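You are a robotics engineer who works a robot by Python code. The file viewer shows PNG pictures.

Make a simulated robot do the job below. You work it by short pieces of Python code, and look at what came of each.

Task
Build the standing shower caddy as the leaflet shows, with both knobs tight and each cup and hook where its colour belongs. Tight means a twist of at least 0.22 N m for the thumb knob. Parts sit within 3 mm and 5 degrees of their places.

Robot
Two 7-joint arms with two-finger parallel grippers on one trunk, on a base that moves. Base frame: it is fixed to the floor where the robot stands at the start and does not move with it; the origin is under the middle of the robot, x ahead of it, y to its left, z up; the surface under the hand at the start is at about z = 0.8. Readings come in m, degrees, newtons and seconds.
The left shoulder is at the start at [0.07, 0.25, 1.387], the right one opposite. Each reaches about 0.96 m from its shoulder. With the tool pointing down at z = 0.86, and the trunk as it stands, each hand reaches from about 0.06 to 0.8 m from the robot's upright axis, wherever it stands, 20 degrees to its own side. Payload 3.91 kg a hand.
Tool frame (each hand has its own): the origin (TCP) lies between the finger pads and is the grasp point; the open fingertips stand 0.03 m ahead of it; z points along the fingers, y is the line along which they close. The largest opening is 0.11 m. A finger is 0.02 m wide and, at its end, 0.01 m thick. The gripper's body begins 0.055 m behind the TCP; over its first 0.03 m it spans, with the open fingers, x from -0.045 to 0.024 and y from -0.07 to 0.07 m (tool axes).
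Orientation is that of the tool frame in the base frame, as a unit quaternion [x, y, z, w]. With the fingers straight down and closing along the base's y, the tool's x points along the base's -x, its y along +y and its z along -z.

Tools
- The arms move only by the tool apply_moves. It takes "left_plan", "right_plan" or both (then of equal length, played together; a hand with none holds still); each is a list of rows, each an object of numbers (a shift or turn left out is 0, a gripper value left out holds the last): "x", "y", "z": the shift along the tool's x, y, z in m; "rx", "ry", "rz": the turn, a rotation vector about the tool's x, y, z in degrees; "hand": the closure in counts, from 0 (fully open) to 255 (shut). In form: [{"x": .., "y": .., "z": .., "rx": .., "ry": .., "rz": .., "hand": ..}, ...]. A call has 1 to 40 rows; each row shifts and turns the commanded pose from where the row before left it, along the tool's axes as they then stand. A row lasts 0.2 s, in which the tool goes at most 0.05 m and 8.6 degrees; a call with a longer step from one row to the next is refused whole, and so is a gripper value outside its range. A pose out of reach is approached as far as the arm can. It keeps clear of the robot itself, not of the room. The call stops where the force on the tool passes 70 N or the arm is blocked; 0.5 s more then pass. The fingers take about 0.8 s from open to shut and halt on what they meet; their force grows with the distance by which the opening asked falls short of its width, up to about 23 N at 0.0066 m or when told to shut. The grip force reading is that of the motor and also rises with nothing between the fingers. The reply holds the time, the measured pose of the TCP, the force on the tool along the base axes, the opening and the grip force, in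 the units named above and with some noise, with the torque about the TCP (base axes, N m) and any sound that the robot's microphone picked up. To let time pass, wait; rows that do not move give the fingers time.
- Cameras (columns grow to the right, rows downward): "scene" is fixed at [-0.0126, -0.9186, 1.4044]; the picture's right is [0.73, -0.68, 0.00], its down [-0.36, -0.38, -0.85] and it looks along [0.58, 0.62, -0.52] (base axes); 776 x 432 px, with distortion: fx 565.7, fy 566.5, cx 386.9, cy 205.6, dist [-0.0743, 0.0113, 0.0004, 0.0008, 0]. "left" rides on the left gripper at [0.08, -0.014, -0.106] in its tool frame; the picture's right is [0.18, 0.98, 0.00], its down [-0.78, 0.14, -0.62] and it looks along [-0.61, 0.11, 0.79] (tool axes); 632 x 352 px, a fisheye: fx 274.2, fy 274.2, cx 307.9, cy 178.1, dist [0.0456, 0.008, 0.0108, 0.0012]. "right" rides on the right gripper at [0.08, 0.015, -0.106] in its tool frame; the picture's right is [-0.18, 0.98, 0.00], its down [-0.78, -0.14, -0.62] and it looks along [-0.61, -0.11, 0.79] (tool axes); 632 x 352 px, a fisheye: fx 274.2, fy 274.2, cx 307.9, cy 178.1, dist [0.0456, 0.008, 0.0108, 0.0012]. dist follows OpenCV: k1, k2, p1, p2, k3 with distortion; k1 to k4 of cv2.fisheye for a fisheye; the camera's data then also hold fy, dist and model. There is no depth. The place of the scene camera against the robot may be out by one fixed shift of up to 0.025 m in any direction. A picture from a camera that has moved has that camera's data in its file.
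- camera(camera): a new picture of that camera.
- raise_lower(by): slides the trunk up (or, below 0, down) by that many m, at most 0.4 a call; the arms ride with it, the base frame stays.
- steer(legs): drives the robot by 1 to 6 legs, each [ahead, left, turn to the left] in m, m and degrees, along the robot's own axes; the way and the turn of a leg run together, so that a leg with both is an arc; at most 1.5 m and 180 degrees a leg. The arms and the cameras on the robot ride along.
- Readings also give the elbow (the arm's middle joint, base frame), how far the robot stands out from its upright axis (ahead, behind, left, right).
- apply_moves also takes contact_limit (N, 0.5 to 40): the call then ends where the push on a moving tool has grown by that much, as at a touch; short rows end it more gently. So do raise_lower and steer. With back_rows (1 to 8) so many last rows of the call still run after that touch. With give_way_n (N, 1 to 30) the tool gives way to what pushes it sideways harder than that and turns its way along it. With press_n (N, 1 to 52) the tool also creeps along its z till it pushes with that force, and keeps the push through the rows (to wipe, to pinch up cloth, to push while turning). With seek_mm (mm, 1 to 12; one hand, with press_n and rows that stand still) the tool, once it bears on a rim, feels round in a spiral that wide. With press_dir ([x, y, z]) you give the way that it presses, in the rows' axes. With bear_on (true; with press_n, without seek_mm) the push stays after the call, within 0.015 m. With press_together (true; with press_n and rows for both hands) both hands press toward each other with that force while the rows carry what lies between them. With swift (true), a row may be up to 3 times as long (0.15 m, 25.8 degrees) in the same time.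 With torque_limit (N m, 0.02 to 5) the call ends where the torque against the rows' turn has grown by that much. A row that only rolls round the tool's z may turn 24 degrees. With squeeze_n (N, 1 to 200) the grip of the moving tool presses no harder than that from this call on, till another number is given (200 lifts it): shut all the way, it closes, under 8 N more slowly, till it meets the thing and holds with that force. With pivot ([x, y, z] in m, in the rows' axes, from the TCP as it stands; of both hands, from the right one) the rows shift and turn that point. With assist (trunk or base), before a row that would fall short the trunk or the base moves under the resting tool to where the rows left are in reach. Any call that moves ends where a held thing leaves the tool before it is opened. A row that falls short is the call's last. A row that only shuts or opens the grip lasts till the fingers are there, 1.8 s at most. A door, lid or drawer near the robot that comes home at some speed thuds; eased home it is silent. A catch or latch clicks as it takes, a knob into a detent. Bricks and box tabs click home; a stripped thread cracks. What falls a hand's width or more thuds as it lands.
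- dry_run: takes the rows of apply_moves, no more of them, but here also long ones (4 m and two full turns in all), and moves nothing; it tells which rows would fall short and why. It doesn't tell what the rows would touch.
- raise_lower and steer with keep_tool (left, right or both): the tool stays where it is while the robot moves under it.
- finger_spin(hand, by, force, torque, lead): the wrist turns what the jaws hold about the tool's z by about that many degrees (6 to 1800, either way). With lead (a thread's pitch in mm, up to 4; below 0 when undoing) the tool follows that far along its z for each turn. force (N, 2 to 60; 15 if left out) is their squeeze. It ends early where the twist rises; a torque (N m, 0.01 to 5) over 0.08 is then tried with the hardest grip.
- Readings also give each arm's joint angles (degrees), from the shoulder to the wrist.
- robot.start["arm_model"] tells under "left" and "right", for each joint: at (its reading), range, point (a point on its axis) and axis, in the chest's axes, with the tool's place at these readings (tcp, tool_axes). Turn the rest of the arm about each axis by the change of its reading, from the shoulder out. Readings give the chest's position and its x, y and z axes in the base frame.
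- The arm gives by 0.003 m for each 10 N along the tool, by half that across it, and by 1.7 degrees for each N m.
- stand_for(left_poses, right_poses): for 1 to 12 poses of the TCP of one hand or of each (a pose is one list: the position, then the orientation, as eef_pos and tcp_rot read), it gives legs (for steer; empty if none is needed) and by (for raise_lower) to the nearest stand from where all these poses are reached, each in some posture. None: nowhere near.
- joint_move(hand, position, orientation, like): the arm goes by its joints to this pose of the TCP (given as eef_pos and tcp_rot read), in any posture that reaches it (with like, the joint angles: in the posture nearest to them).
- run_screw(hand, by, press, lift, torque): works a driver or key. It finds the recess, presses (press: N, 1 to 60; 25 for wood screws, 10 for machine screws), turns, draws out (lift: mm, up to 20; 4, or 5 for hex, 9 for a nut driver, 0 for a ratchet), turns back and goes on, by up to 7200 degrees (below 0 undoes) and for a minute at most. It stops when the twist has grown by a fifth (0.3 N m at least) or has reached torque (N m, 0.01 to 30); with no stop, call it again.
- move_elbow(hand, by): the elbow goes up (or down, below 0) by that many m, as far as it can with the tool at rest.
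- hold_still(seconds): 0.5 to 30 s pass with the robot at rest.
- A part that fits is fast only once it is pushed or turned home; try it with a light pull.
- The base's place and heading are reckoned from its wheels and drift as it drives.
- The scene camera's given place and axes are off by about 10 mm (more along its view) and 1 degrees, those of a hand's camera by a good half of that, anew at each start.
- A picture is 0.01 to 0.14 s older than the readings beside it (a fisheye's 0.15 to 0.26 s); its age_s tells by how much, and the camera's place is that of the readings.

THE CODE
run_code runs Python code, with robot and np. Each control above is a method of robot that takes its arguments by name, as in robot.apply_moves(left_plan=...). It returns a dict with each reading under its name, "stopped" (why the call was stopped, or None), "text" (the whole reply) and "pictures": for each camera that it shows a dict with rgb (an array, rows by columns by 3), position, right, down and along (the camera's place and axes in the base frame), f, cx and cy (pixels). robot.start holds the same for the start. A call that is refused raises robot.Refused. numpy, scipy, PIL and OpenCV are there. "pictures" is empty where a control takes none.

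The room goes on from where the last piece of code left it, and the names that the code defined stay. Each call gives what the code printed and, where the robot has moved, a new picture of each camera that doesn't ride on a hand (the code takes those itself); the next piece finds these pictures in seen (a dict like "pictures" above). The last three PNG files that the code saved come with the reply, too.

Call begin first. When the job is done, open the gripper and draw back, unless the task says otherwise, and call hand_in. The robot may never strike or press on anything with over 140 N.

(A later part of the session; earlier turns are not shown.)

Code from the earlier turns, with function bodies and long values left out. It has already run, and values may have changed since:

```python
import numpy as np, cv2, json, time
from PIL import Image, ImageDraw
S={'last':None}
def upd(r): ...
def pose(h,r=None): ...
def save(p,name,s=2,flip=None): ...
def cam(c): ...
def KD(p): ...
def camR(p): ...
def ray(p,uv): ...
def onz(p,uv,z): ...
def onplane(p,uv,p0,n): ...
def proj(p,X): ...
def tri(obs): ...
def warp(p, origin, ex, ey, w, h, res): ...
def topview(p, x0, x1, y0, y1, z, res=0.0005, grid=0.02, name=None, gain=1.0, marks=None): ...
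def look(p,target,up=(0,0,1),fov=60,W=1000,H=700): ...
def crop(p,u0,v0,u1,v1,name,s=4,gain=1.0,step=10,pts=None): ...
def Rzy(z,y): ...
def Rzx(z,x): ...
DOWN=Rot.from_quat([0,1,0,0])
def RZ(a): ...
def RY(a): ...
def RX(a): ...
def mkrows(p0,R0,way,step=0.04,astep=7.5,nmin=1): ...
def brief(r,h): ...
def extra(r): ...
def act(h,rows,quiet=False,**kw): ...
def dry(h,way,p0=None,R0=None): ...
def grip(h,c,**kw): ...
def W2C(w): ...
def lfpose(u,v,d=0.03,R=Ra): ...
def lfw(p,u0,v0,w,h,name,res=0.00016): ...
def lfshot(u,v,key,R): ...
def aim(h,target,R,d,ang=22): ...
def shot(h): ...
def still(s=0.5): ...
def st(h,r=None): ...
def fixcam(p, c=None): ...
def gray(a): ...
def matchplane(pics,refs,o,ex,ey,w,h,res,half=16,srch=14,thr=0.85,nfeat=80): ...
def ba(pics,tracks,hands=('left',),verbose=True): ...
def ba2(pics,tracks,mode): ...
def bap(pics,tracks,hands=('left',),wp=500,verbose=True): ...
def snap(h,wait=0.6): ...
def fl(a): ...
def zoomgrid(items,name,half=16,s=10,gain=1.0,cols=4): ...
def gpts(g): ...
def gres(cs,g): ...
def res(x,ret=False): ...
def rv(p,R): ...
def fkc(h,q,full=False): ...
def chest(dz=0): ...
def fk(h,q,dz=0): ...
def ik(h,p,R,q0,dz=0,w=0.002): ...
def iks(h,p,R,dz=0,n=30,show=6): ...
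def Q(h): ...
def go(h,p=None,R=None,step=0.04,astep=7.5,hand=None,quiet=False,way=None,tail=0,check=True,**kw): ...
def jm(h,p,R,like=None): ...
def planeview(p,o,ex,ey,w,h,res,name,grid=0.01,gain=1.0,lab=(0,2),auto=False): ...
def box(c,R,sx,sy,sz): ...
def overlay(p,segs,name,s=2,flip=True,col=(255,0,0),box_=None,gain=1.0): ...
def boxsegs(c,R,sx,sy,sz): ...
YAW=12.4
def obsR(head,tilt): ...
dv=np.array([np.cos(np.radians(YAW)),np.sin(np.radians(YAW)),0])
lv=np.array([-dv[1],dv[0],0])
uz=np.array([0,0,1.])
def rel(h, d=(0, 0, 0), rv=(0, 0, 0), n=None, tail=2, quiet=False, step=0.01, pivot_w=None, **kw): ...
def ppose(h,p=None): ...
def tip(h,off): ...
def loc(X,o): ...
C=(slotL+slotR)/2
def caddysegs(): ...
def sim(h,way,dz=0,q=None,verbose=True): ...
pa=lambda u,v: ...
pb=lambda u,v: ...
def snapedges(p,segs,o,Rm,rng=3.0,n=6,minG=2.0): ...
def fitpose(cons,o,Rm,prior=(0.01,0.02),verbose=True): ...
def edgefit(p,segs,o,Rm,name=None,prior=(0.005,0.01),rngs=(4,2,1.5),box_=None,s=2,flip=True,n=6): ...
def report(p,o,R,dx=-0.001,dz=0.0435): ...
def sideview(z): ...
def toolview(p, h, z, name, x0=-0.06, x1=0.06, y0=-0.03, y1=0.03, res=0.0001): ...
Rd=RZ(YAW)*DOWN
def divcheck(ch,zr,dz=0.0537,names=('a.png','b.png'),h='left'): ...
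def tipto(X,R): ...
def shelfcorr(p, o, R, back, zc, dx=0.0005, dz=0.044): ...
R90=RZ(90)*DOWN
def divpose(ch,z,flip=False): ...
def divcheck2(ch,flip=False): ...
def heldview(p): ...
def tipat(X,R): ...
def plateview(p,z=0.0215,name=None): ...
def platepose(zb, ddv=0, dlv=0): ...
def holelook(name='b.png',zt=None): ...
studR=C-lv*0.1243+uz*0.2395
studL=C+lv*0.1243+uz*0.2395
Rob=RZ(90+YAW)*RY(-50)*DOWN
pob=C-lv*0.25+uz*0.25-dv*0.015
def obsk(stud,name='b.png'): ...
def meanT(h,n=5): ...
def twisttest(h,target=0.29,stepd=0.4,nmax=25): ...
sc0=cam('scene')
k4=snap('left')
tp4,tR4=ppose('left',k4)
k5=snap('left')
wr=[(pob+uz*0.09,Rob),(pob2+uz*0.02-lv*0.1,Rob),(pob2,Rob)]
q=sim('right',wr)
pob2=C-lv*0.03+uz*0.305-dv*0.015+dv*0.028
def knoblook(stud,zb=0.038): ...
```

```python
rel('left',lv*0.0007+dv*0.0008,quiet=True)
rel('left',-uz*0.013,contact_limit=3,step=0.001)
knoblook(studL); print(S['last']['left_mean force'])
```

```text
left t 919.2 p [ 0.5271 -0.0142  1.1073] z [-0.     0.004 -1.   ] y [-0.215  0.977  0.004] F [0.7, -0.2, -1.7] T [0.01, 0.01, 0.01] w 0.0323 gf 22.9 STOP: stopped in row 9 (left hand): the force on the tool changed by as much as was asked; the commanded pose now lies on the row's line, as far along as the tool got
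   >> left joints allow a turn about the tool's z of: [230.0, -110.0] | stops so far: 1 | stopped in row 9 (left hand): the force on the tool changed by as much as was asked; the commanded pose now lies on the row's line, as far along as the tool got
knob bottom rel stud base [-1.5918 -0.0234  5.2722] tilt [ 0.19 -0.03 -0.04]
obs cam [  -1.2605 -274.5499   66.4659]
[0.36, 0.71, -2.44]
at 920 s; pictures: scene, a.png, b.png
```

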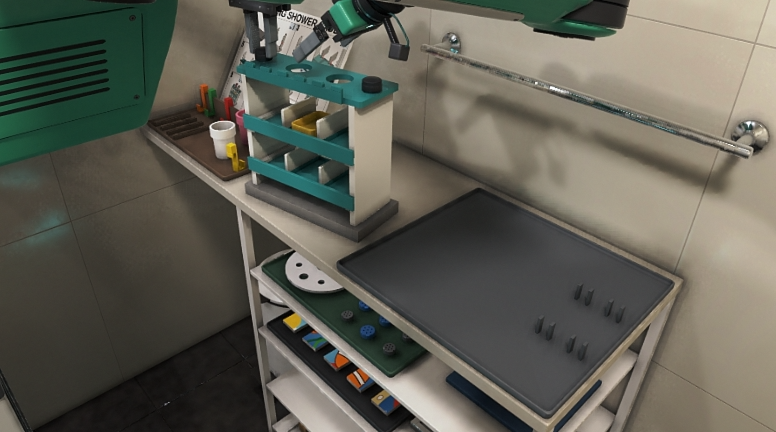

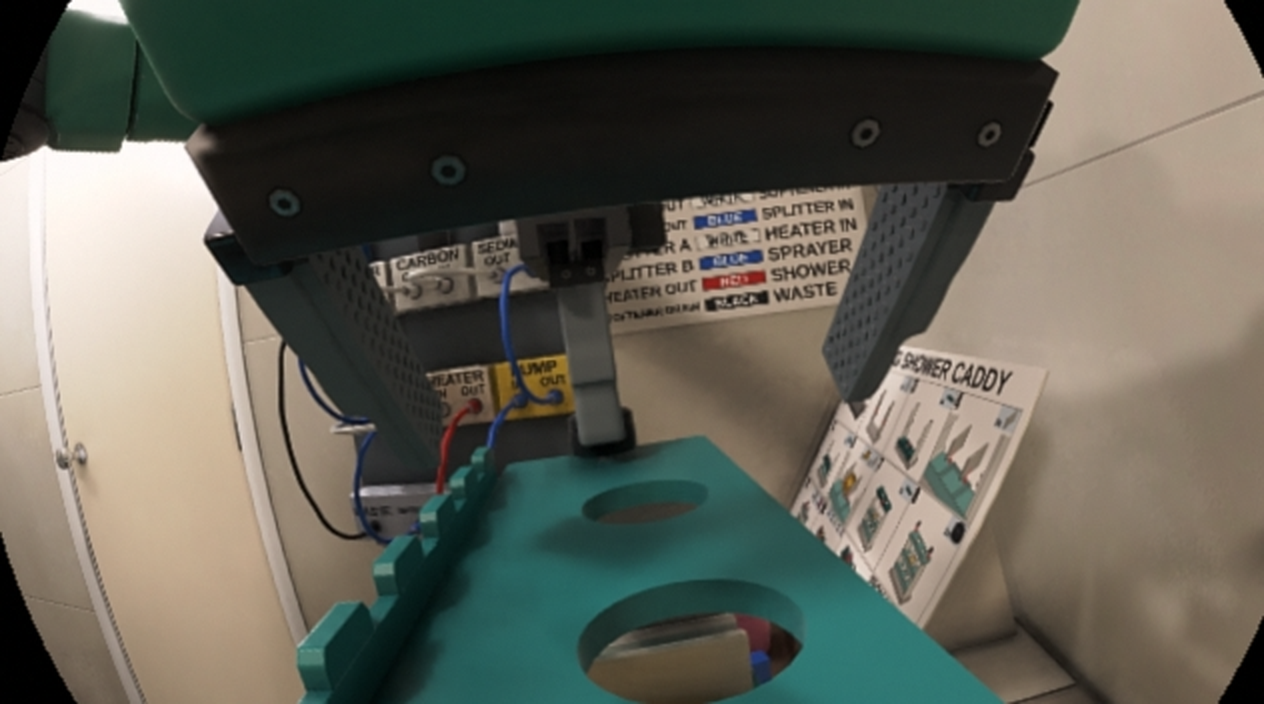

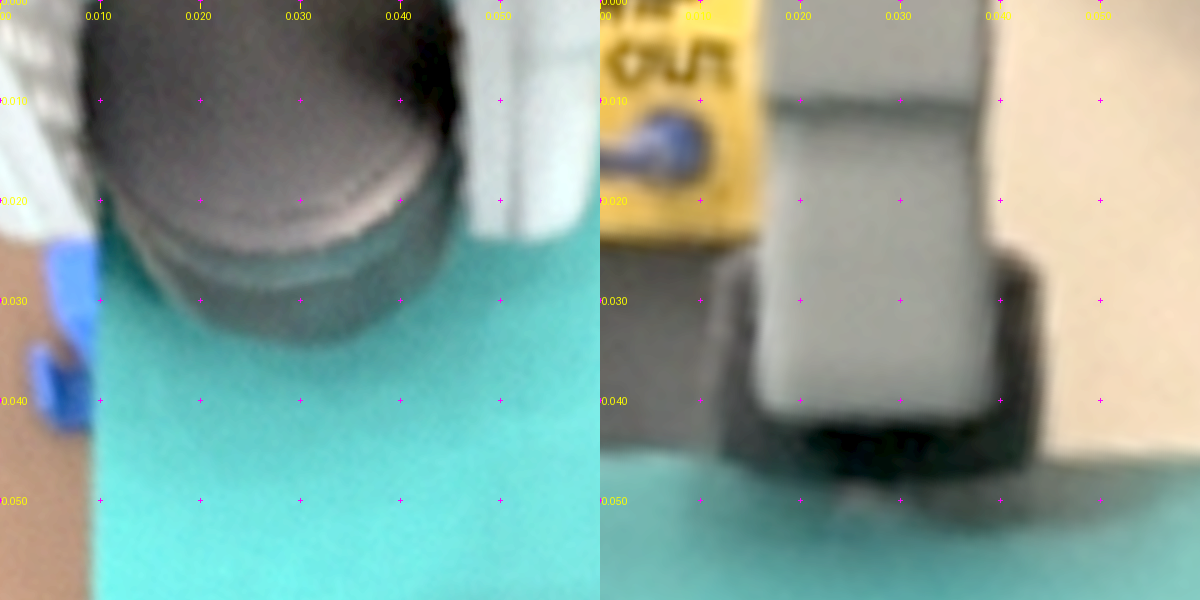

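```python
go('right',pob2-lv*0.08+uz*0.01,Rob)
z0=ppose('left')[0][2]
r=act('left',[{'rz':10}]*18+[{},{}],press_n=3,torque_limit=0.2); print('dz',(ppose('left')[0][2]-z0)*1000,r['left_mean force'])
grip('left',W2C(0.044))
act('left',[{'rz':-15}]*12+[{},{}])
rel('left',-uz*0.002)
knoblook(studL)
```

```text
right t 920.9 p [ 0.5914 -0.2419  1.1398] z [-0.167  0.75  -0.64 ] y [-0.976 -0.216  0.001] F [-0.1, -0.6, -1.2] T [0.01, -0.03, -0.02] w 0.11 gf 0.1 STOP: None
   >> right joints allow a turn about the tool's z of: [250.0, -120.0] | stops so far: 1
left t 925.0 p [ 0.5272 -0.014   1.1067] z [ 0.001  0.006 -1.   ] y [ 0.211 -0.977 -0.006] F [1.6, -0.4, 0.3] T [0.04, -0.06, 0.0] w 0.0325 gf 22.7 STOP: None
   >> left joints allow a turn about the tool's z of: [50.0, -290.0] | stops so far: 1
dz -0.8450001583104605 [1.39, 0.58, 3.65]
left t 926.2 p [ 0.5263 -0.0139  1.1057] z [-0.     0.004 -1.   ] y [ 0.213 -0.977 -0.004] F [-0.3, -0.1, -0.3] T [0.0, 0.03, -0.04] w 0.0444 gf 0.0 STOP: None
   >> left joints allow a turn about the tool's z of: [50.0, -290.0] | stops so far: 1
left t 929.4 p [ 0.5264 -0.0135  1.1057] z [-0.003  0.006 -1.   ] y [-0.217  0.976  0.006] F [-0.4, 0.1, -0.2] T [0.01, 0.02, 0.0] w 0.0444 gf 0.1 STOP: None
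   >> left joints allow a turn about the tool's z of: [230.0, -110.0] | stops so far: 1
left t 930.1 p [ 0.5263 -0.0146  1.1047] z [-0.003  0.006 -1.   ] y [-0.215  0.977  0.006] F [0.4, -0.5, -0.3] T [0.03, -0.02, 0.0] w 0.0444 gf 0.1 STOP: None
   >> left joints allow a turn about the tool's z of: [230.0, -110.0] | stops so far: 1
knob bottom rel stud base [-0.9779  0.358   1.6481] tilt [ 0.29  0.11 -0.15]
obs cam [  -0.2355 -357.9109   78.8787]
at 931 s; pictures: scene, a.png, b.png
```

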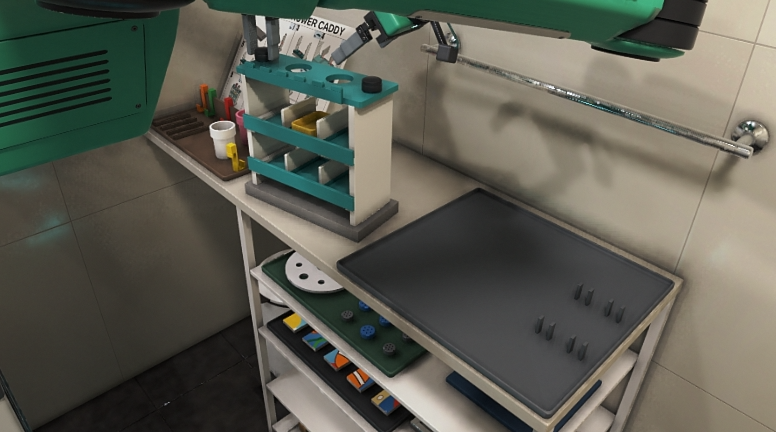

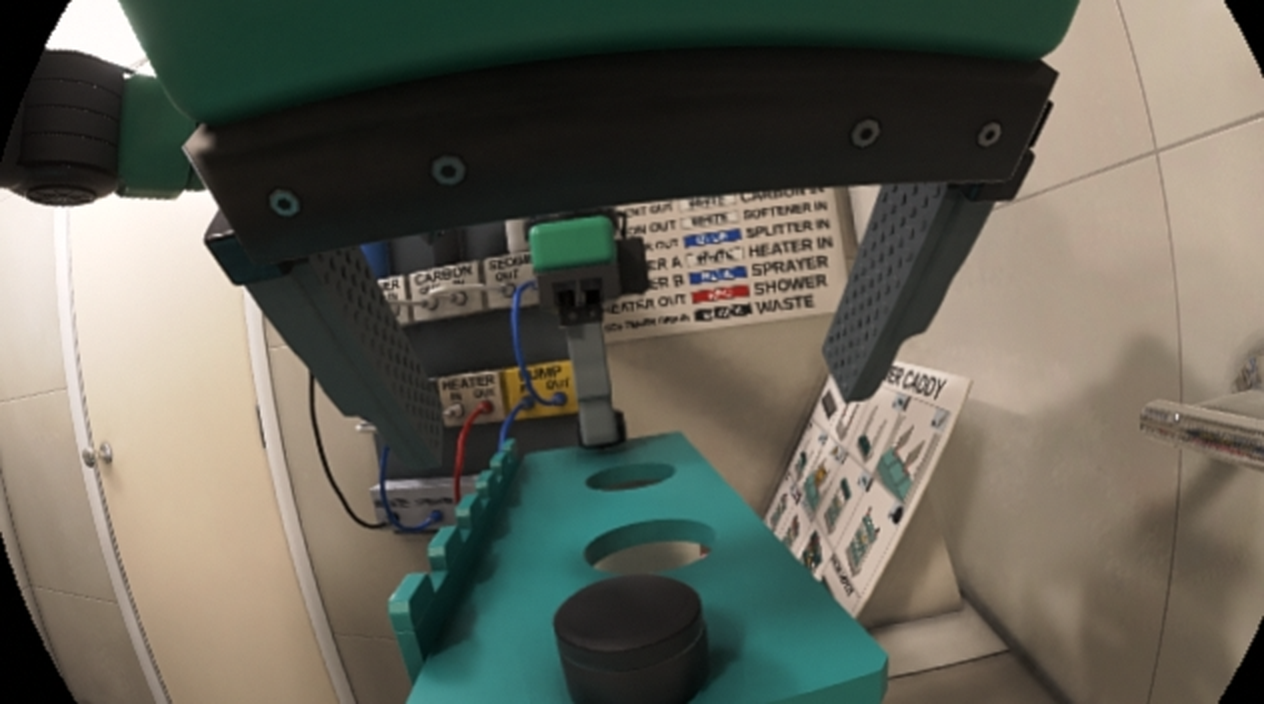

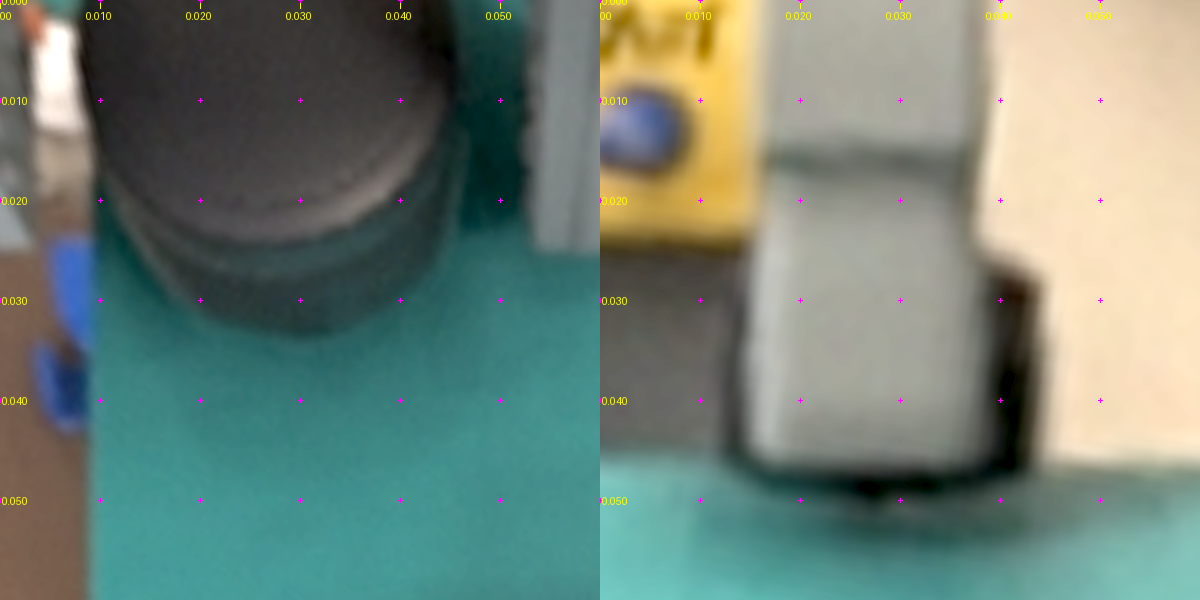

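```python
rel('left',dv*0.0012,quiet=True)
r=upd(robot.finger_spin(hand='left',by=1620,force=15,torque=0.30,lead=1.25)); brief(r,'left'); extra(r); st('left')
obsk(studL,'b.png')
```

```text
left t 1006.4 p [ 0.5273 -0.0131  1.1004] z [ 0.002 -0.004 -1.   ] y [ 0.246 -0.969  0.004] F [0.1, -0.1, 0.0] T [-0.01, -0.01, -0.02] w 0.0504 gf 0.1 STOP: the twist at the wrist rose to the torque asked for
   >> stops so far: 1 | fingers rolled: 1250.0 | strokes: 9 | stopped: the twist at the wrist rose to the torque asked for
  elbow [0.2549, 0.2409, 1.2669] out [0.664, 0.29, 0.679, 0.434] q [50.2, 61.6, -55.9, 114.6, 72.8, -95.1, -119.0]
at 1007 s; pictures: scene, b.png
```

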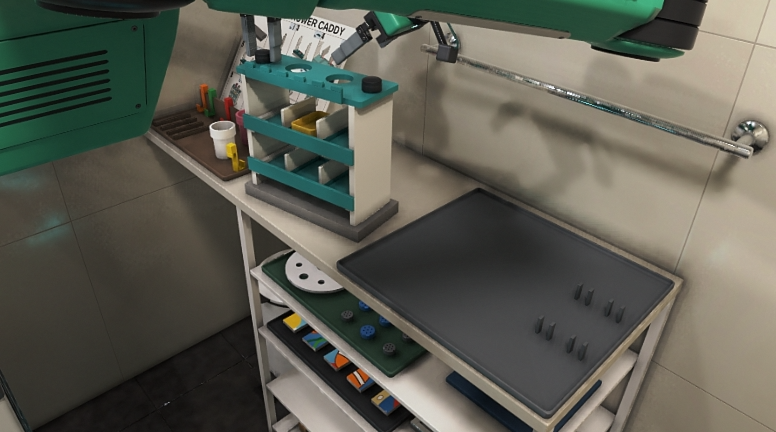

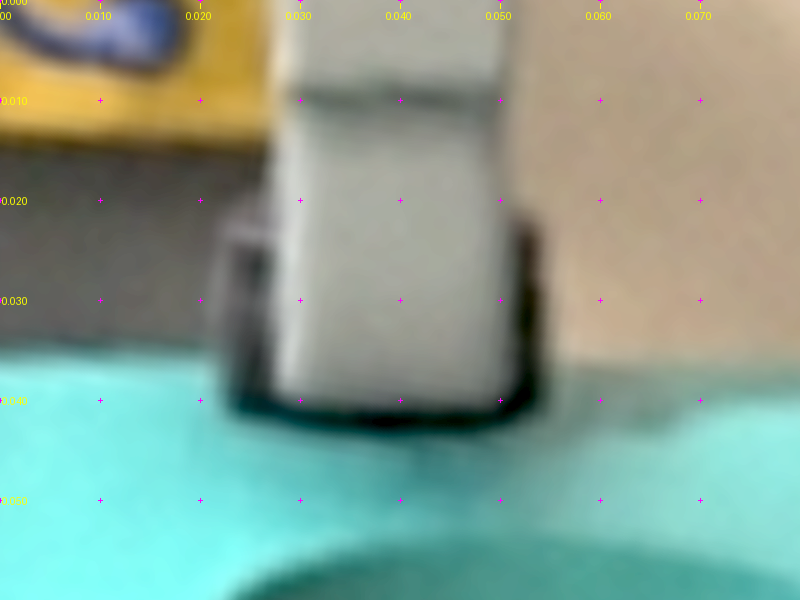

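```python
twisttest('left')
grip('left',W2C(0.05))
rel('left',uz*0.06,step=0.02)
r=upd(robot.move_elbow(hand='left',by=0.14)); brief(r,'left'); extra(r); st('left')
```

```text
open [-0.004 -0.014  0.01 ]
left t 1009.8 p [ 0.527  -0.0135  1.1003] z [ 0.006 -0.001 -1.   ] y [ 0.246 -0.969  0.003] F [0.8, 2.3, 0.5] T [0.08, -0.09, 0.0] w 0.0325 gf 23.0 STOP: None
   >> left joints allow a turn about the tool's z of: [50.0, -300.0] | stops so far: 1
gripped [ 0.058 -0.07  -0.004] [0.6 1.2 0.3]
0 angle 0.27 T [ 0.052 -0.021  0.182] [0.3 1.6 1.3] []
1 angle 0.46 T [ 0.034 -0.024  0.205] [0.4 1.3 0.4] []
2 angle 0.61 T [ 0.032 -0.031  0.225] [0.6 0.9 0.8] []
3 angle 1.31 T [ 0.041 -0.029  0.25 ] [0.2 1.5 0.9] []
4 angle 1.48 T [ 0.024 -0.006  0.183] [0.9 1.5 0.2] []
5 angle 2.12 T [ 0.034 -0.011  0.265] [0.4 1.2 0.5] []
6 angle 2.48 T [0.019 0.022 0.17 ] [-1.8 -0.9  0.3] []
7 angle 2.71 T [0.042 0.004 0.215] [0.4 0.8 3.2] []
8 angle 3.42 T [ 0.024 -0.024  0.26 ] [0.5 0.9 0.3] []
9 angle 3.52 T [ 0.049 -0.021  0.202] [0.6 1.1 0.1] []
10 angle 3.82 T [ 0.037 -0.019  0.215] [0.6 1.3 0.5] []
11 angle 4.47 T [ 0.034 -0.044  0.248] [ 2.5 -0.4  0.2] []
12 angle 4.7 T [ 0.046 -0.001  0.19 ] [1.4 0.8 0.6] []
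13 angle 5.3 T [ 0.052 -0.021  0.277] [0.8 0.8 0.1] []
14 angle 5.61 T [ 0.039 -0.029  0.197] [ 2.5 -0.1  0.6] []
15 angle 5.85 T [ 0.034 -0.006  0.22 ] [1.2 0.9 0.5] []
16 angle 6.51 T [ 0.039 -0.036  0.258] [2.8 0.3 0.6] []
17 angle 6.77 T [ 0.037 -0.008  0.197] [1.  0.4 0.3] []
18 angle 7.38 T [ 0.016 -0.014  0.245] [0.6 0.9 0.4] []
19 angle 7.61 T [ 0.062 -0.029  0.178] [1.9 2.3 0.6] []
20 angle 8.16 T [ 0.024 -0.019  0.265] [0.6 1.7 0.4] []
21 angle 8.43 T [ 0.034 -0.014  0.21 ] [0.6 1.6 0. ] []
22 angle 8.65 T [ 0.037 -0.024  0.238] [0.5 1.4 0.6] []
23 angle 9.29 T [0.029 0.001 0.26 ] [1.2 1.3 0.6] []
24 angle 9.5 T [0.029 0.001 0.208] [-2.2 -0.7  0.5] []
left t 1056.3 p [ 0.5277 -0.0142  1.1003] z [ 0.    -0.004 -1.   ] y [ 0.07  -0.998  0.004] F [-0.6, 1.0, -0.4] T [-0.01, 0.0, 0.0] w 0.0502 gf 0.1 STOP: None
   >> left joints allow a turn about the tool's z of: [40.0, -310.0] | stops so far: 1
left t 1057.6 p [ 0.5257 -0.0145  1.1608] z [ 0.    -0.004 -1.   ] y [ 0.07  -0.998  0.004] F [0.0, 0.4, -0.1] T [-0.04, -0.03, -0.02] w 0.0502 gf 0.0 STOP: None
   >> left joints allow a turn about the tool's z of: [40.0, -300.0] | stops so far: 1
left t 1059.6 p [ 0.5246 -0.0137  1.1601] z [ 0.    -0.004 -1.   ] y [ 0.07  -0.998  0.004] F [0.1, -0.2, 0.0] T [0.02, 0.01, 0.0] w 0.0502 gf 0.0 STOP: None
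   >> stops so far: 1
  elbow [0.272, 0.2564, 1.4181] out [0.664, 0.29, 0.686, 0.434] q [98.7, 65.5, -107.1, 116.4, 89.0, -79.9, -125.4]
at 1060 s; pictures: scene
```

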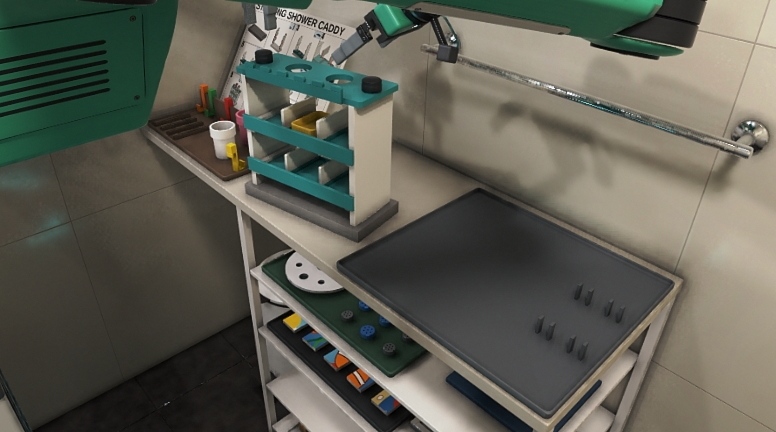

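```python
sc1=cam('scene')
d=np.abs(sc1['rgb'].astype(int)-sc0['rgb'].astype(int)).sum(2); save(np.hstack([sc0['rgb'][40:260,220:420],sc1['rgb'][40:260,220:420]]),'c.png',3)
p0,R0=pose('left')
go('left',p0,RZ(YAW-60)*DOWN) if False else None
act('left',[{'rz':-15}]*11+[{},{}])
p,R=ppose('left'); print(loc(p,studL))
go('left',studL+uz*0.0345-dv*0.0005,RZ(YAW-20)*DOWN,contact_limit=3,tail=2)
p=snap('left'); tp,tR=ppose('left',p); print(loc(tp,studL))
toolview(p,'left',tp[2]-1.083,'b.png',x0=-0.03,x1=0.03); save(p,'a.png',2,flip=True)
```

```text
left t 1062.2 p [ 0.5262 -0.0137  1.1592] z [ 0.004 -0.002 -1.   ] y [ 0.185  0.983 -0.002] F [0.0, -1.5, -0.7] T [-0.02, -0.01, -0.04] w 0.0502 gf 0.1 STOP: None
   >> left joints allow a turn about the tool's z of: [210.0, -130.0] | stops so far: 1
[-0.3487 -0.5771 95.7491]
left t 1065.2 p [ 0.5278 -0.0154  1.1002] z [ 0.  0. -1.] y [0.14 0.99 0.  ] F [0.5, 0.0, 0.1] T [-0.01, -0.03, 0.01] w 0.0502 gf 0.0 STOP: None
   >> left joints allow a turn about the tool's z of: [210.0, -130.0] | stops so far: 1
[ 0.7763 -1.5427 35.4989]
at 1066 s; pictures: scene, c.png, b.png, a.png
```

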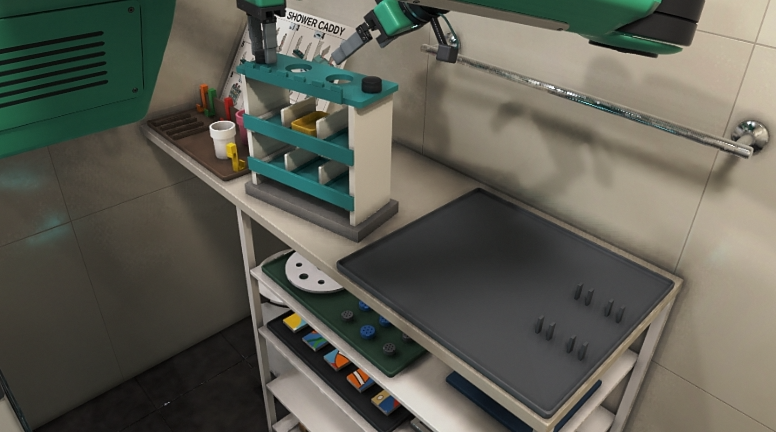

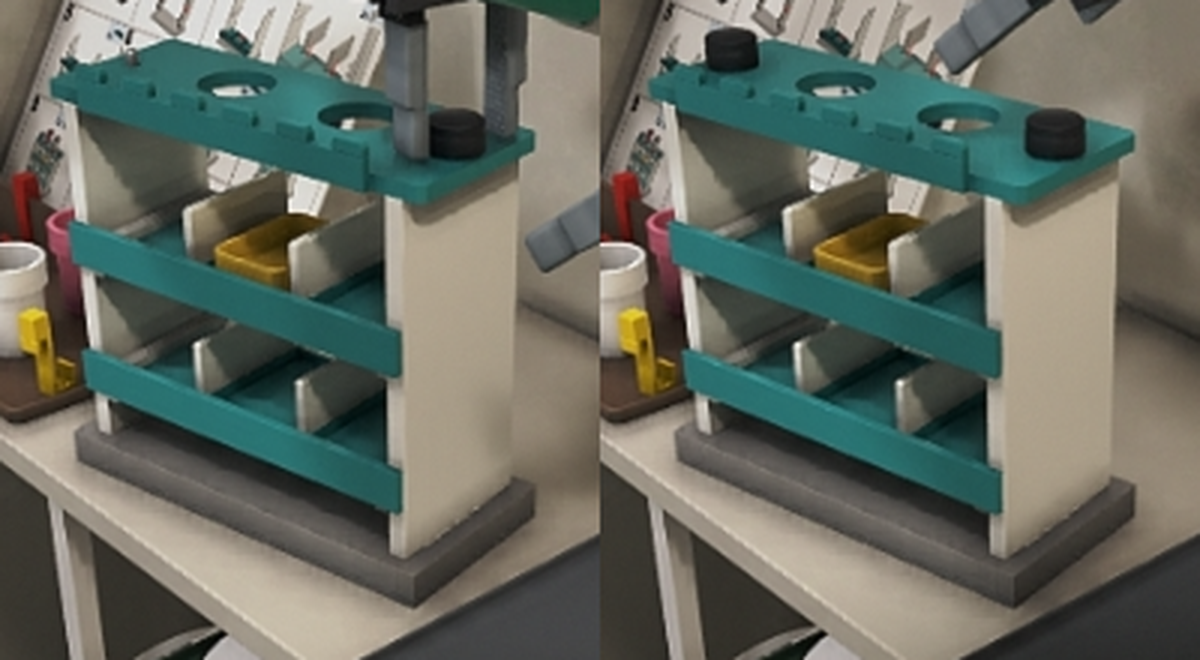

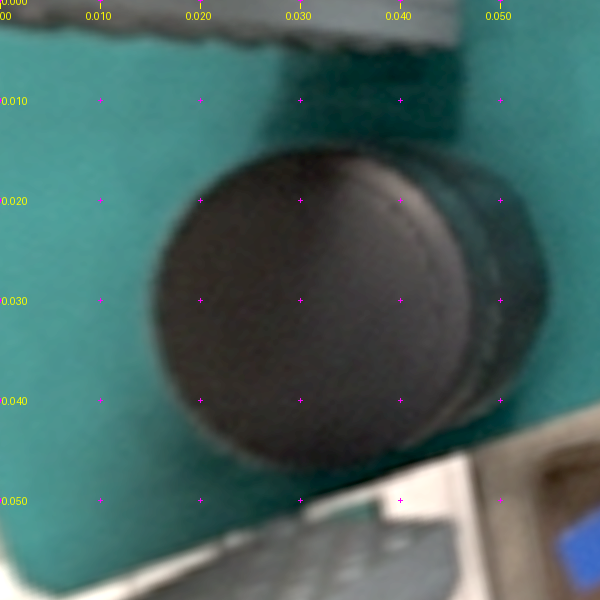

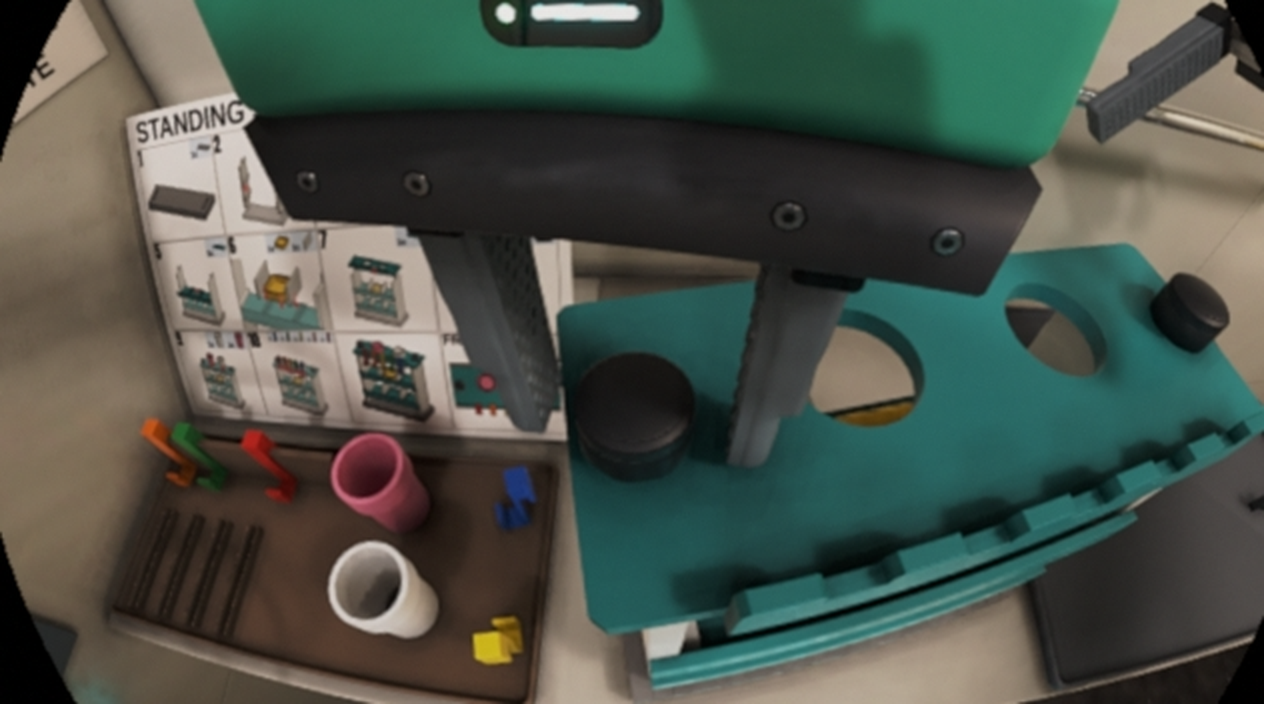

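```python
rel('left',tR.apply([0.001,0.001,0]),quiet=True)
T0,F0=meanT('left')
grip('left',255)
def knobzoom(h,stud):
    # mean of 4 pictures, drawn in the world frame about the knob's foot
    A=[]
    for i in range(4):
        p=snap(h,0.5 if i==0 else 0); tp,tR=ppose(h,p)
        A.append(warp(p,tp+tR.apply([-0.022,-0.022,tp[2]-stud[2]]),tR.apply([1,0,0]),tR.apply([0,1,0]),0.044,0.044,0.00008).astype(float))
    a=np.mean(A,0); lo,hi=np.percentile(a,1),np.percentile(a,85)
    return (np.clip((a-lo)/(hi-lo),0,1)**0.8*255).astype(np.uint8)
A0=knobzoom('left',studL); Rb=ppose('left')[1]
for i in range(4):
    r=upd(robot.apply_moves(left_plan=[{'rz':1.5}]*2,torque_limit=0.4)); extra(r)
    print('angle',np.degrees((Rb.inv()*ppose('left')[1]).as_rotvec()[2]).round(1),'T',r['left_ft_torque'],'w',r['left_width'],r['left_gripper_force'])
    if r['stopped']: break
T,F=meanT('left'); print(T-T0)
A1=knobzoom('left',studL)
Image.fromarray(np.hstack([A0,A1])).save('b.png')
```

```text
left t 1069.0 p [ 0.5264 -0.0132  1.0998] z [-0.    -0.002 -1.   ] y [ 0.14   0.99  -0.002] F [-0.3, 0.7, 0.9] T [0.06, -0.02, -0.01] w 0.0326 gf 22.9 STOP: None
   >> left joints allow a turn about the tool's z of: [210.0, -130.0] | stops so far: 1
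   >> left joints allow a turn about the tool's z of: [210.0, -130.0] | stops so far: 1
angle 2.5 T [-0.08, 0.02, 0.24] w 0.0327 23.1
   >> left joints allow a turn about the tool's z of: [210.0, -130.0] | stops so far: 1
angle 5.4 T [0.05, 0.02, 0.18] w 0.0327 22.7
   >> left joints allow a turn about the tool's z of: [200.0, -140.0] | stops so far: 1
angle 8.6 T [0.01, 0.02, 0.19] w 0.0326 22.4
   >> left joints allow a turn about the tool's z of: [200.0, -140.0] | stops so far: 1
angle 11.5 T [-0.02, -0.01, 0.16] w 0.0326 22.8
[-0.01  -0.042  0.14 ]
at 1075 s; pictures: scene, b.png
```

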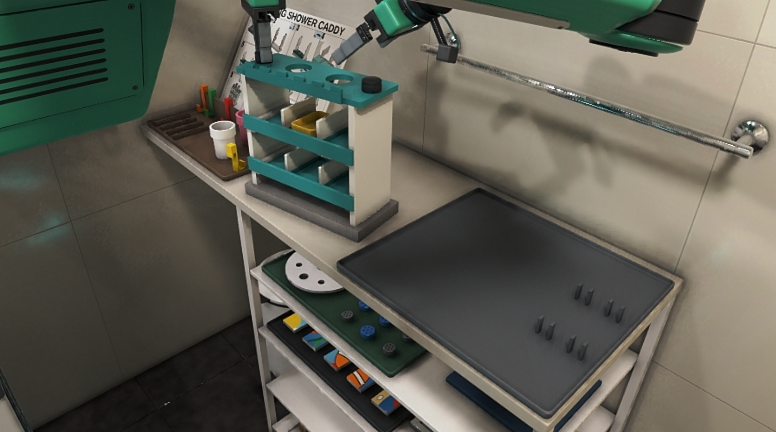

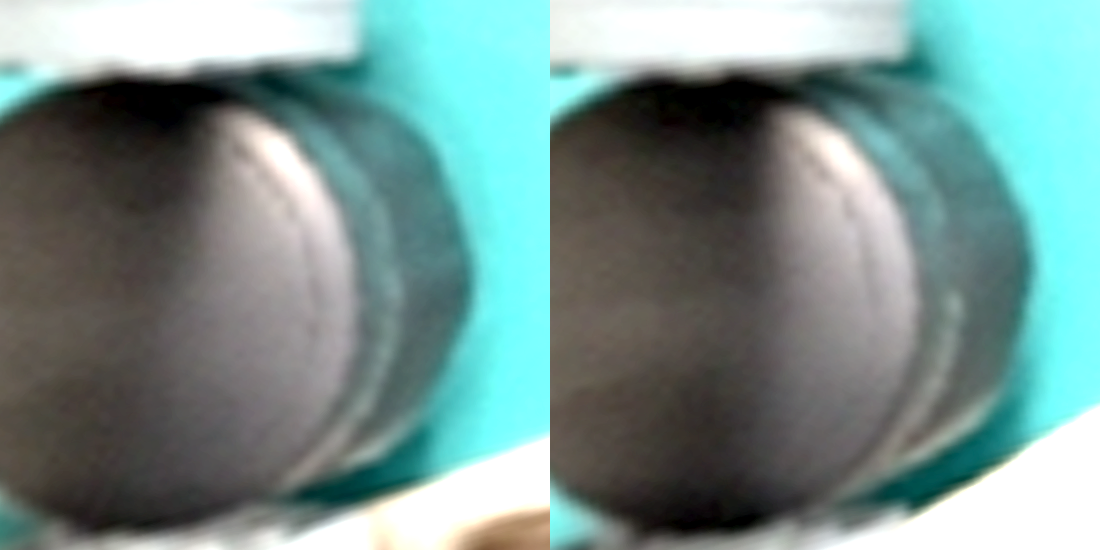

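```python
grip('left',W2C(0.046))
Bk0=np.array(planeview(snap('left'),studL+dv*0.025+lv*0.025,-lv,-dv,0.05,0.05,0.0001,None,lab=None,auto=True)); pk,Rk0=pose('left')
r=upd(robot.finger_spin(hand='left',by=40,force=60,torque=0.33,lead=1.25)); brief(r,'left'); extra(r); st('left')
go('left',pk,Rk0,tail=2)
Bk1=np.array(planeview(snap('left'),studL+dv*0.025+lv*0.025,-lv,-dv,0.05,0.05,0.0001,None,lab=None,auto=True))
Image.fromarray(np.hstack([Bk0,Bk1])).save('b.png')
```

```text
left t 1076.0 p [ 0.5277 -0.0133  1.0989] z [-0.001 -0.006 -1.   ] y [ 0.333  0.943 -0.006] F [0.7, -0.5, -0.2] T [0.01, -0.03, 0.02] w 0.0466 gf 0.1 STOP: None
   >> left joints allow a turn about the tool's z of: [200.0, -140.0] | stops so far: 1
left t 1087.6 p [ 0.5278 -0.0145  1.0993] z [ 0.006  0.    -1.   ] y [0.495 0.869 0.003] F [0.5, 0.0, 0.1] T [0.02, -0.01, -0.01] w 0.0501 gf 0.1 STOP: the twist at the wrist rose to the torque asked for
   >> stops so far: 1 | fingers rolled: 1.0 | strokes: 2 | stopped: the twist at the wrist rose to the torque asked for
  elbow [0.2831, 0.2488, 1.3899] out [0.664, 0.29, 0.682, 0.433] q [87.8, 64.3, -104.9, 114.2, 81.5, -74.7, 21.7]
left t 1088.5 p [ 0.5265 -0.0135  1.0999] z [ 0.003 -0.005 -1.   ] y [ 0.331  0.944 -0.003] F [0.2, -0.6, -0.2] T [-0.01, -0.02, 0.01] w 0.0501 gf 0.1 STOP: None
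   >> left joints allow a turn about the tool's z of: [200.0, -140.0] | stops so far: 1
at 1089 s; pictures: scene, b.png
```

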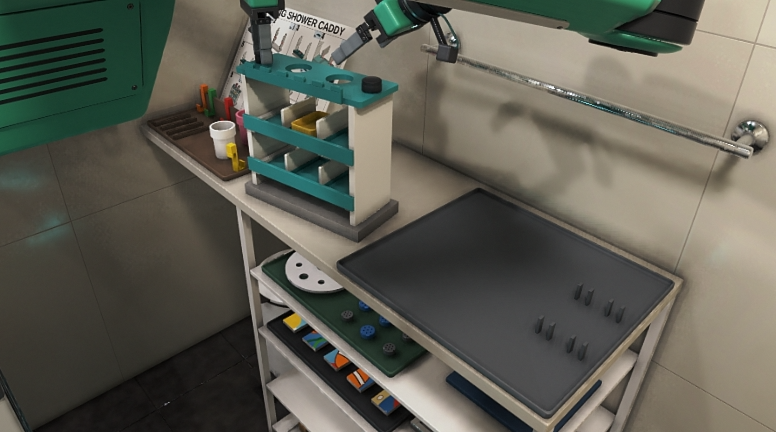

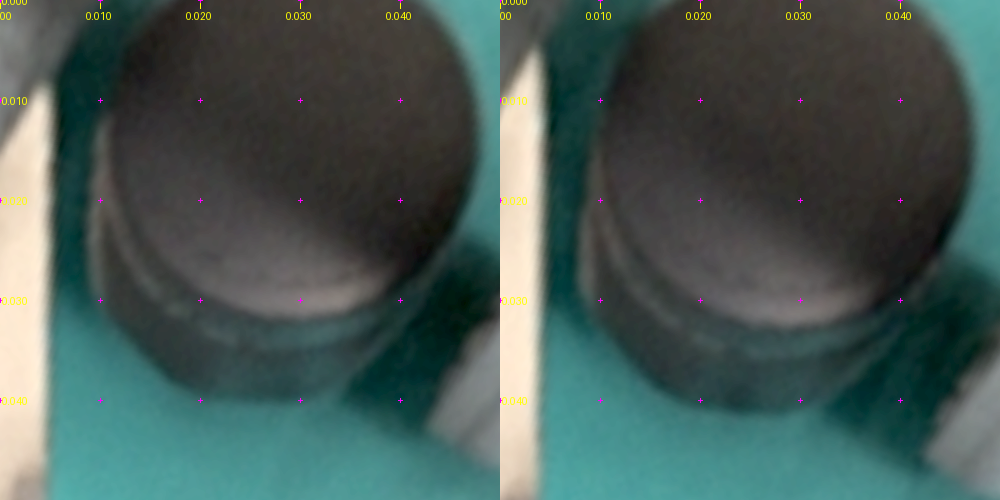

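```python
rel('left',uz*0.07,step=0.02)
go('right',way=[(pob+uz*0.09,Rob),(np.array([0.56,-0.45,1.16]),RZ(90+YAW)*RY(-25)*DOWN),(np.array([0.52,-0.50,1.12]),R90)]); st('right')
go('left',studR+uz*0.10,Rd); st('left')
go('left',studR+uz*0.0355,Rd,contact_limit=3,tail=2)
p=snap('left'); tp,tR=ppose('left',p); print(loc(tp,studR))
toolview(p,'left',tp[2]-1.083,'b.png',x0=-0.03,x1=0.03)
```

```text
left t 1090.6 p [ 0.5281 -0.013   1.1685] z [ 0.001 -0.004 -1.   ] y [ 0.329  0.944 -0.004] F [-0.1, -0.2, 0.2] T [-0.01, 0.0, 0.0] w 0.0501 gf 0.1 STOP: None
   >> left joints allow a turn about the tool's z of: [200.0, -140.0] | stops so far: 1
right t 1093.6 p [ 0.5197 -0.5018  1.1216] z [ 0.006  0.003 -1.   ] y [-1.     0.001 -0.006] F [0.3, -0.9, 0.8] T [-0.01, -0.04, -0.02] w 0.11 gf 0.0 STOP: None
   >> right joints allow a turn about the tool's z of: [180.0, -150.0] | stops so far: 1
  elbow [0.4098, -0.8418, 1.4247] out [0.57, 0.29, 0.685, 0.566] q [96.6, 39.2, -110.9, 115.8, 86.8, -72.5, -13.8]
left t 1096.2 p [ 0.5786 -0.258   1.1657] z [ 0.    -0.002 -1.   ] y [-0.213  0.977 -0.002] F [0.4, -1.2, -0.1] T [0.0, 0.0, -0.01] w 0.0501 gf 0.1 STOP: None
   >> left joints allow a turn about the tool's z of: [250.0, -80.0] | stops so far: 1
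  elbow [0.4403, 0.0888, 1.388] out [0.607, 0.29, 0.509, 0.567] q [89.0, 31.4, -94.1, 103.6, 87.9, -85.4, 84.8]
left t 1099.4 p [ 0.5838 -0.2575  1.0964] z [ 0.    -0.002 -1.   ] y [-0.213  0.977 -0.002] F [-0.4, 0.4, -0.4] T [0.01, 0.01, 0.01] w 0.0501 gf 0.1 STOP: None
   >> left joints allow a turn about the tool's z of: [250.0, -90.0] | stops so far: 1
[ 1.6384 -0.3783 33.6995]
at 1100 s; pictures: scene, b.png
```

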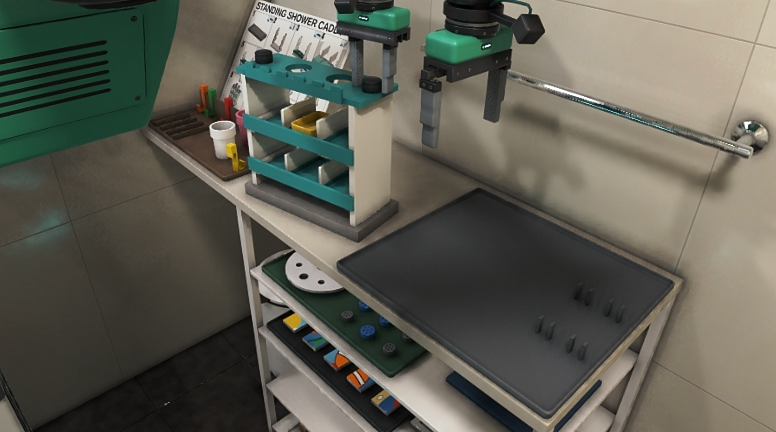

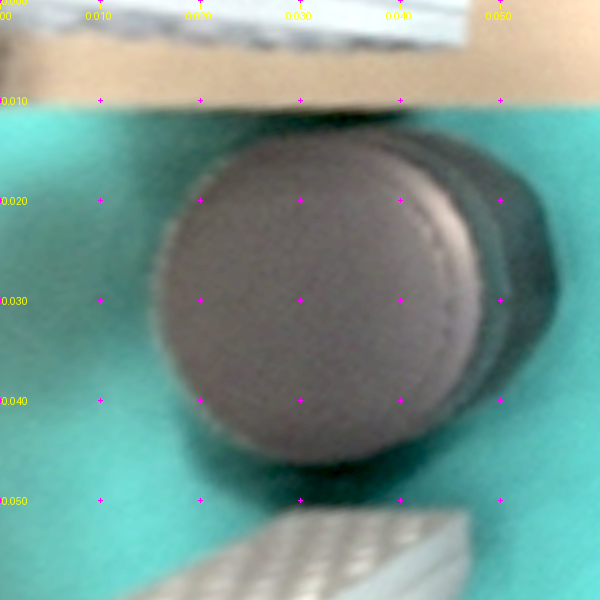

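```python
rel('left',tR.apply([0.0015,-0.0003,-0.001]),quiet=True)
r=upd(robot.finger_spin(hand='left',by=40,force=60,torque=0.33,lead=1.25)); brief(r,'left'); extra(r); st('left')
rel('left',uz*0.07,step=0.02)
wv=[(np.array([0.54,0.10,1.17]),DOWN),(np.array([0.555,0.185,1.08]),DOWN),(np.array([0.565,0.18,0.97]),DOWN)]
sim('left',wv)
go('left',way=wv,hand=W2C(0.08)); st('left')
c1=snap('left'); save(c1,'a.png',2,flip=True)
planeview(c1,[0.64,0.24,0.879],[0,-1,0],[-1,0,0],0.20,0.18,0.0002,'b.png',lab=(1,0),auto=True)
```

```text
left t 1112.1 p [ 0.5816 -0.2583  1.0986] z [-0.006 -0.    -1.   ] y [-0.018  1.     0.   ] F [-0.8, 0.3, 0.1] T [-0.01, 0.04, 0.01] w 0.0501 gf 0.1 STOP: the twist at the wrist rose to the torque asked for
   >> stops so far: 1 | fingers rolled: 1.0 | strokes: 2 | stopped: the twist at the wrist rose to the torque asked for
  elbow [0.4441, 0.0848, 1.3476] out [0.611, 0.29, 0.505, 0.568] q [82.9, 30.4, -96.2, 101.1, 82.1, -81.7, 72.7]
left t 1113.4 p [ 0.5813 -0.2588  1.1695] z [-0.006 -0.002 -1.   ] y [-0.018  1.    -0.002] F [0.4, -0.1, -0.2] T [-0.01, -0.04, 0.04] w 0.0501 gf 0.2 STOP: None
   >> left joints allow a turn about the tool's z of: [240.0, -100.0] | stops so far: 1
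  q [ 88.  75. -93. 106.  88. -86.  32.] err 0.0 elbow [0.215 0.276 1.389]
  q [ 80.  75. -97.  93.  87. -74.  18.] err 0.0 elbow [0.211 0.277 1.372]
  q [  71.   68. -100.   84.   86.  -62.   17.] err 0.0 elbow [0.249 0.259 1.337]
  max elbow y 0.278
left t 1117.8 p [0.5666 0.1809 0.9687] z [-0.002  0.    -1.   ] y [ 0.002  1.    -0.   ] F [0.0, 0.6, -1.0] T [-0.01, -0.02, -0.02] w 0.0802 gf 0.1 STOP: None
   >> left joints allow a turn about the tool's z of: [190.0, -150.0] | stops so far: 1
  elbow [0.2414, 0.2653, 1.3275] out [0.599, 0.29, 0.684, 0.566] q [70.1, 68.9, -97.7, 85.4, 84.3, -63.2, 18.4]
at 1118 s; pictures: scene, a.png, b.png
```

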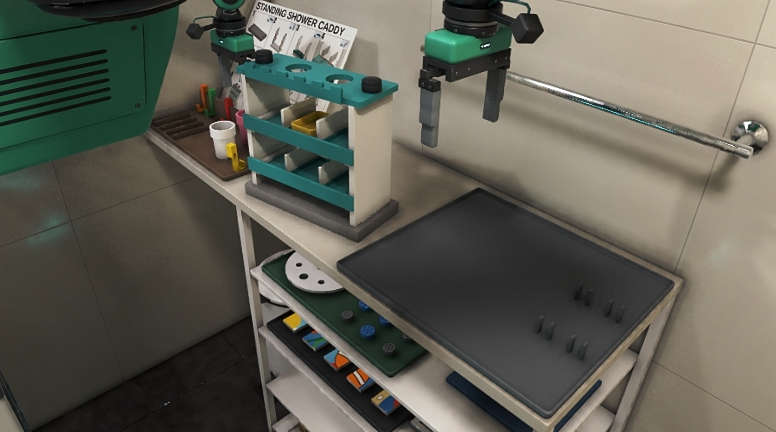

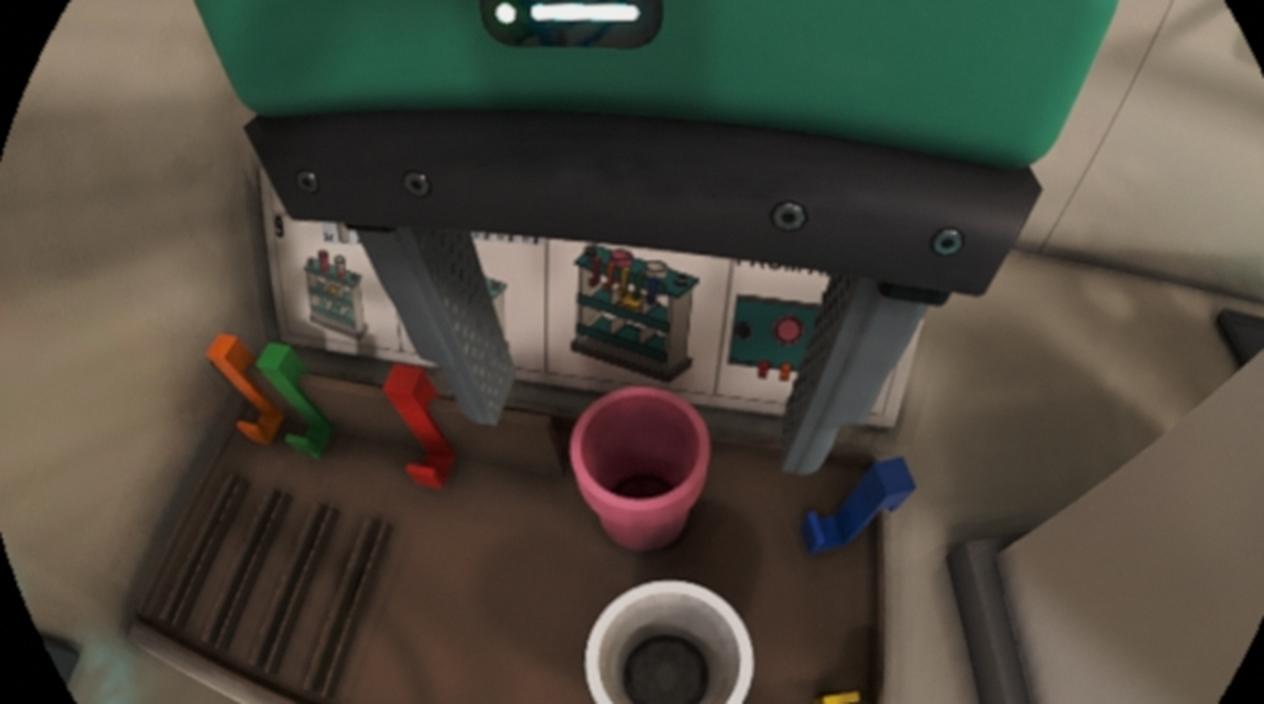

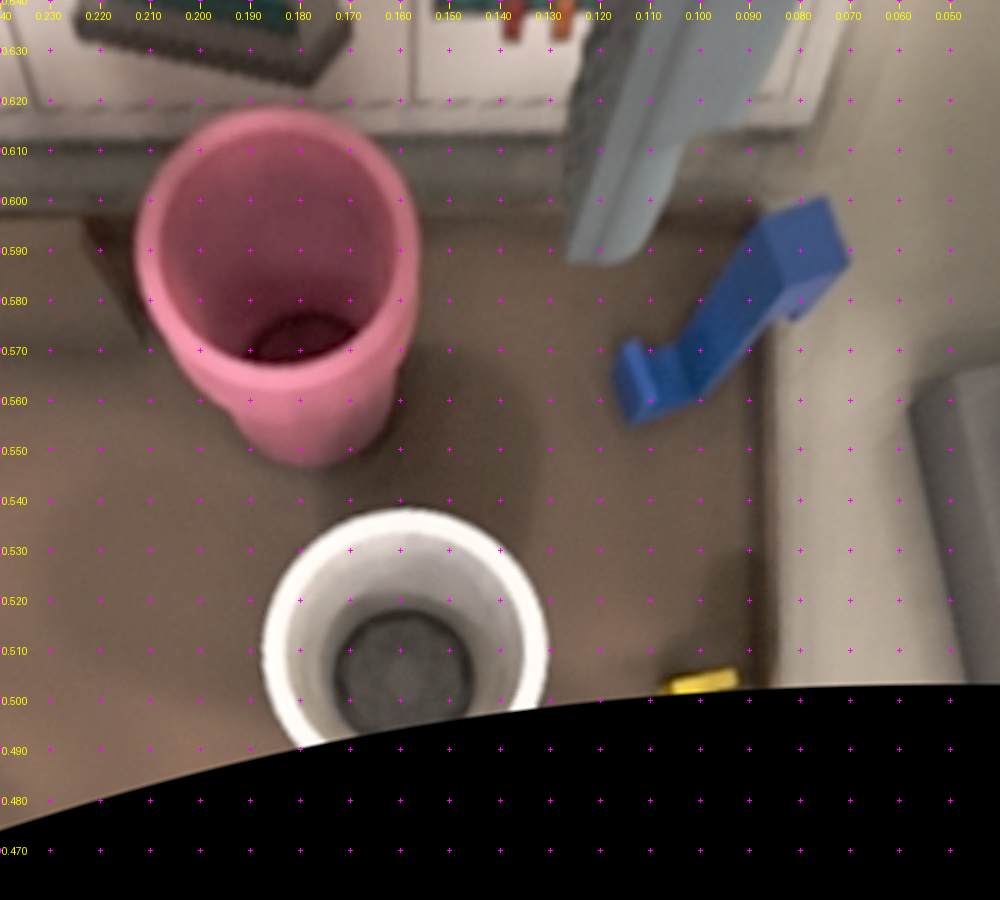

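```python
go('left',[0.5098,0.159,0.94],DOWN,hand=W2C(0.072))
go('left',[0.5098,0.159,0.8925],DOWN,contact_limit=3,tail=2)
c2=snap('left'); save(c2,'a.png',2,flip=True); tp,tR=ppose('left',c2); print(tp)
toolview(c2,'left',tp[2]-0.879,'b.png',x0=-0.04,x1=0.06,y0=-0.04,y1=0.04)
```

```text
left t 1119.3 p [0.5114 0.1577 0.9421] z [ 0.     0.002 -1.   ] y [0.002 1.    0.002] F [0.1, -0.2, -0.2] T [0.0, -0.04, -0.02] w 0.0719 gf 0.0 STOP: None
   >> left joints allow a turn about the tool's z of: [190.0, -140.0] | stops so far: 1
left t 1122.1 p [0.5086 0.1589 0.8919] z [ 0.  0. -1.] y [0.002 1.    0.   ] F [-0.1, 0.9, -0.1] T [0.01, 0.01, 0.04] w 0.0719 gf 0.0 STOP: None
   >> left joints allow a turn about the tool's z of: [190.0, -140.0] | stops so far: 1
[0.5086 0.1586 0.8923]
at 1123 s; pictures: scene, a.png, b.png
```

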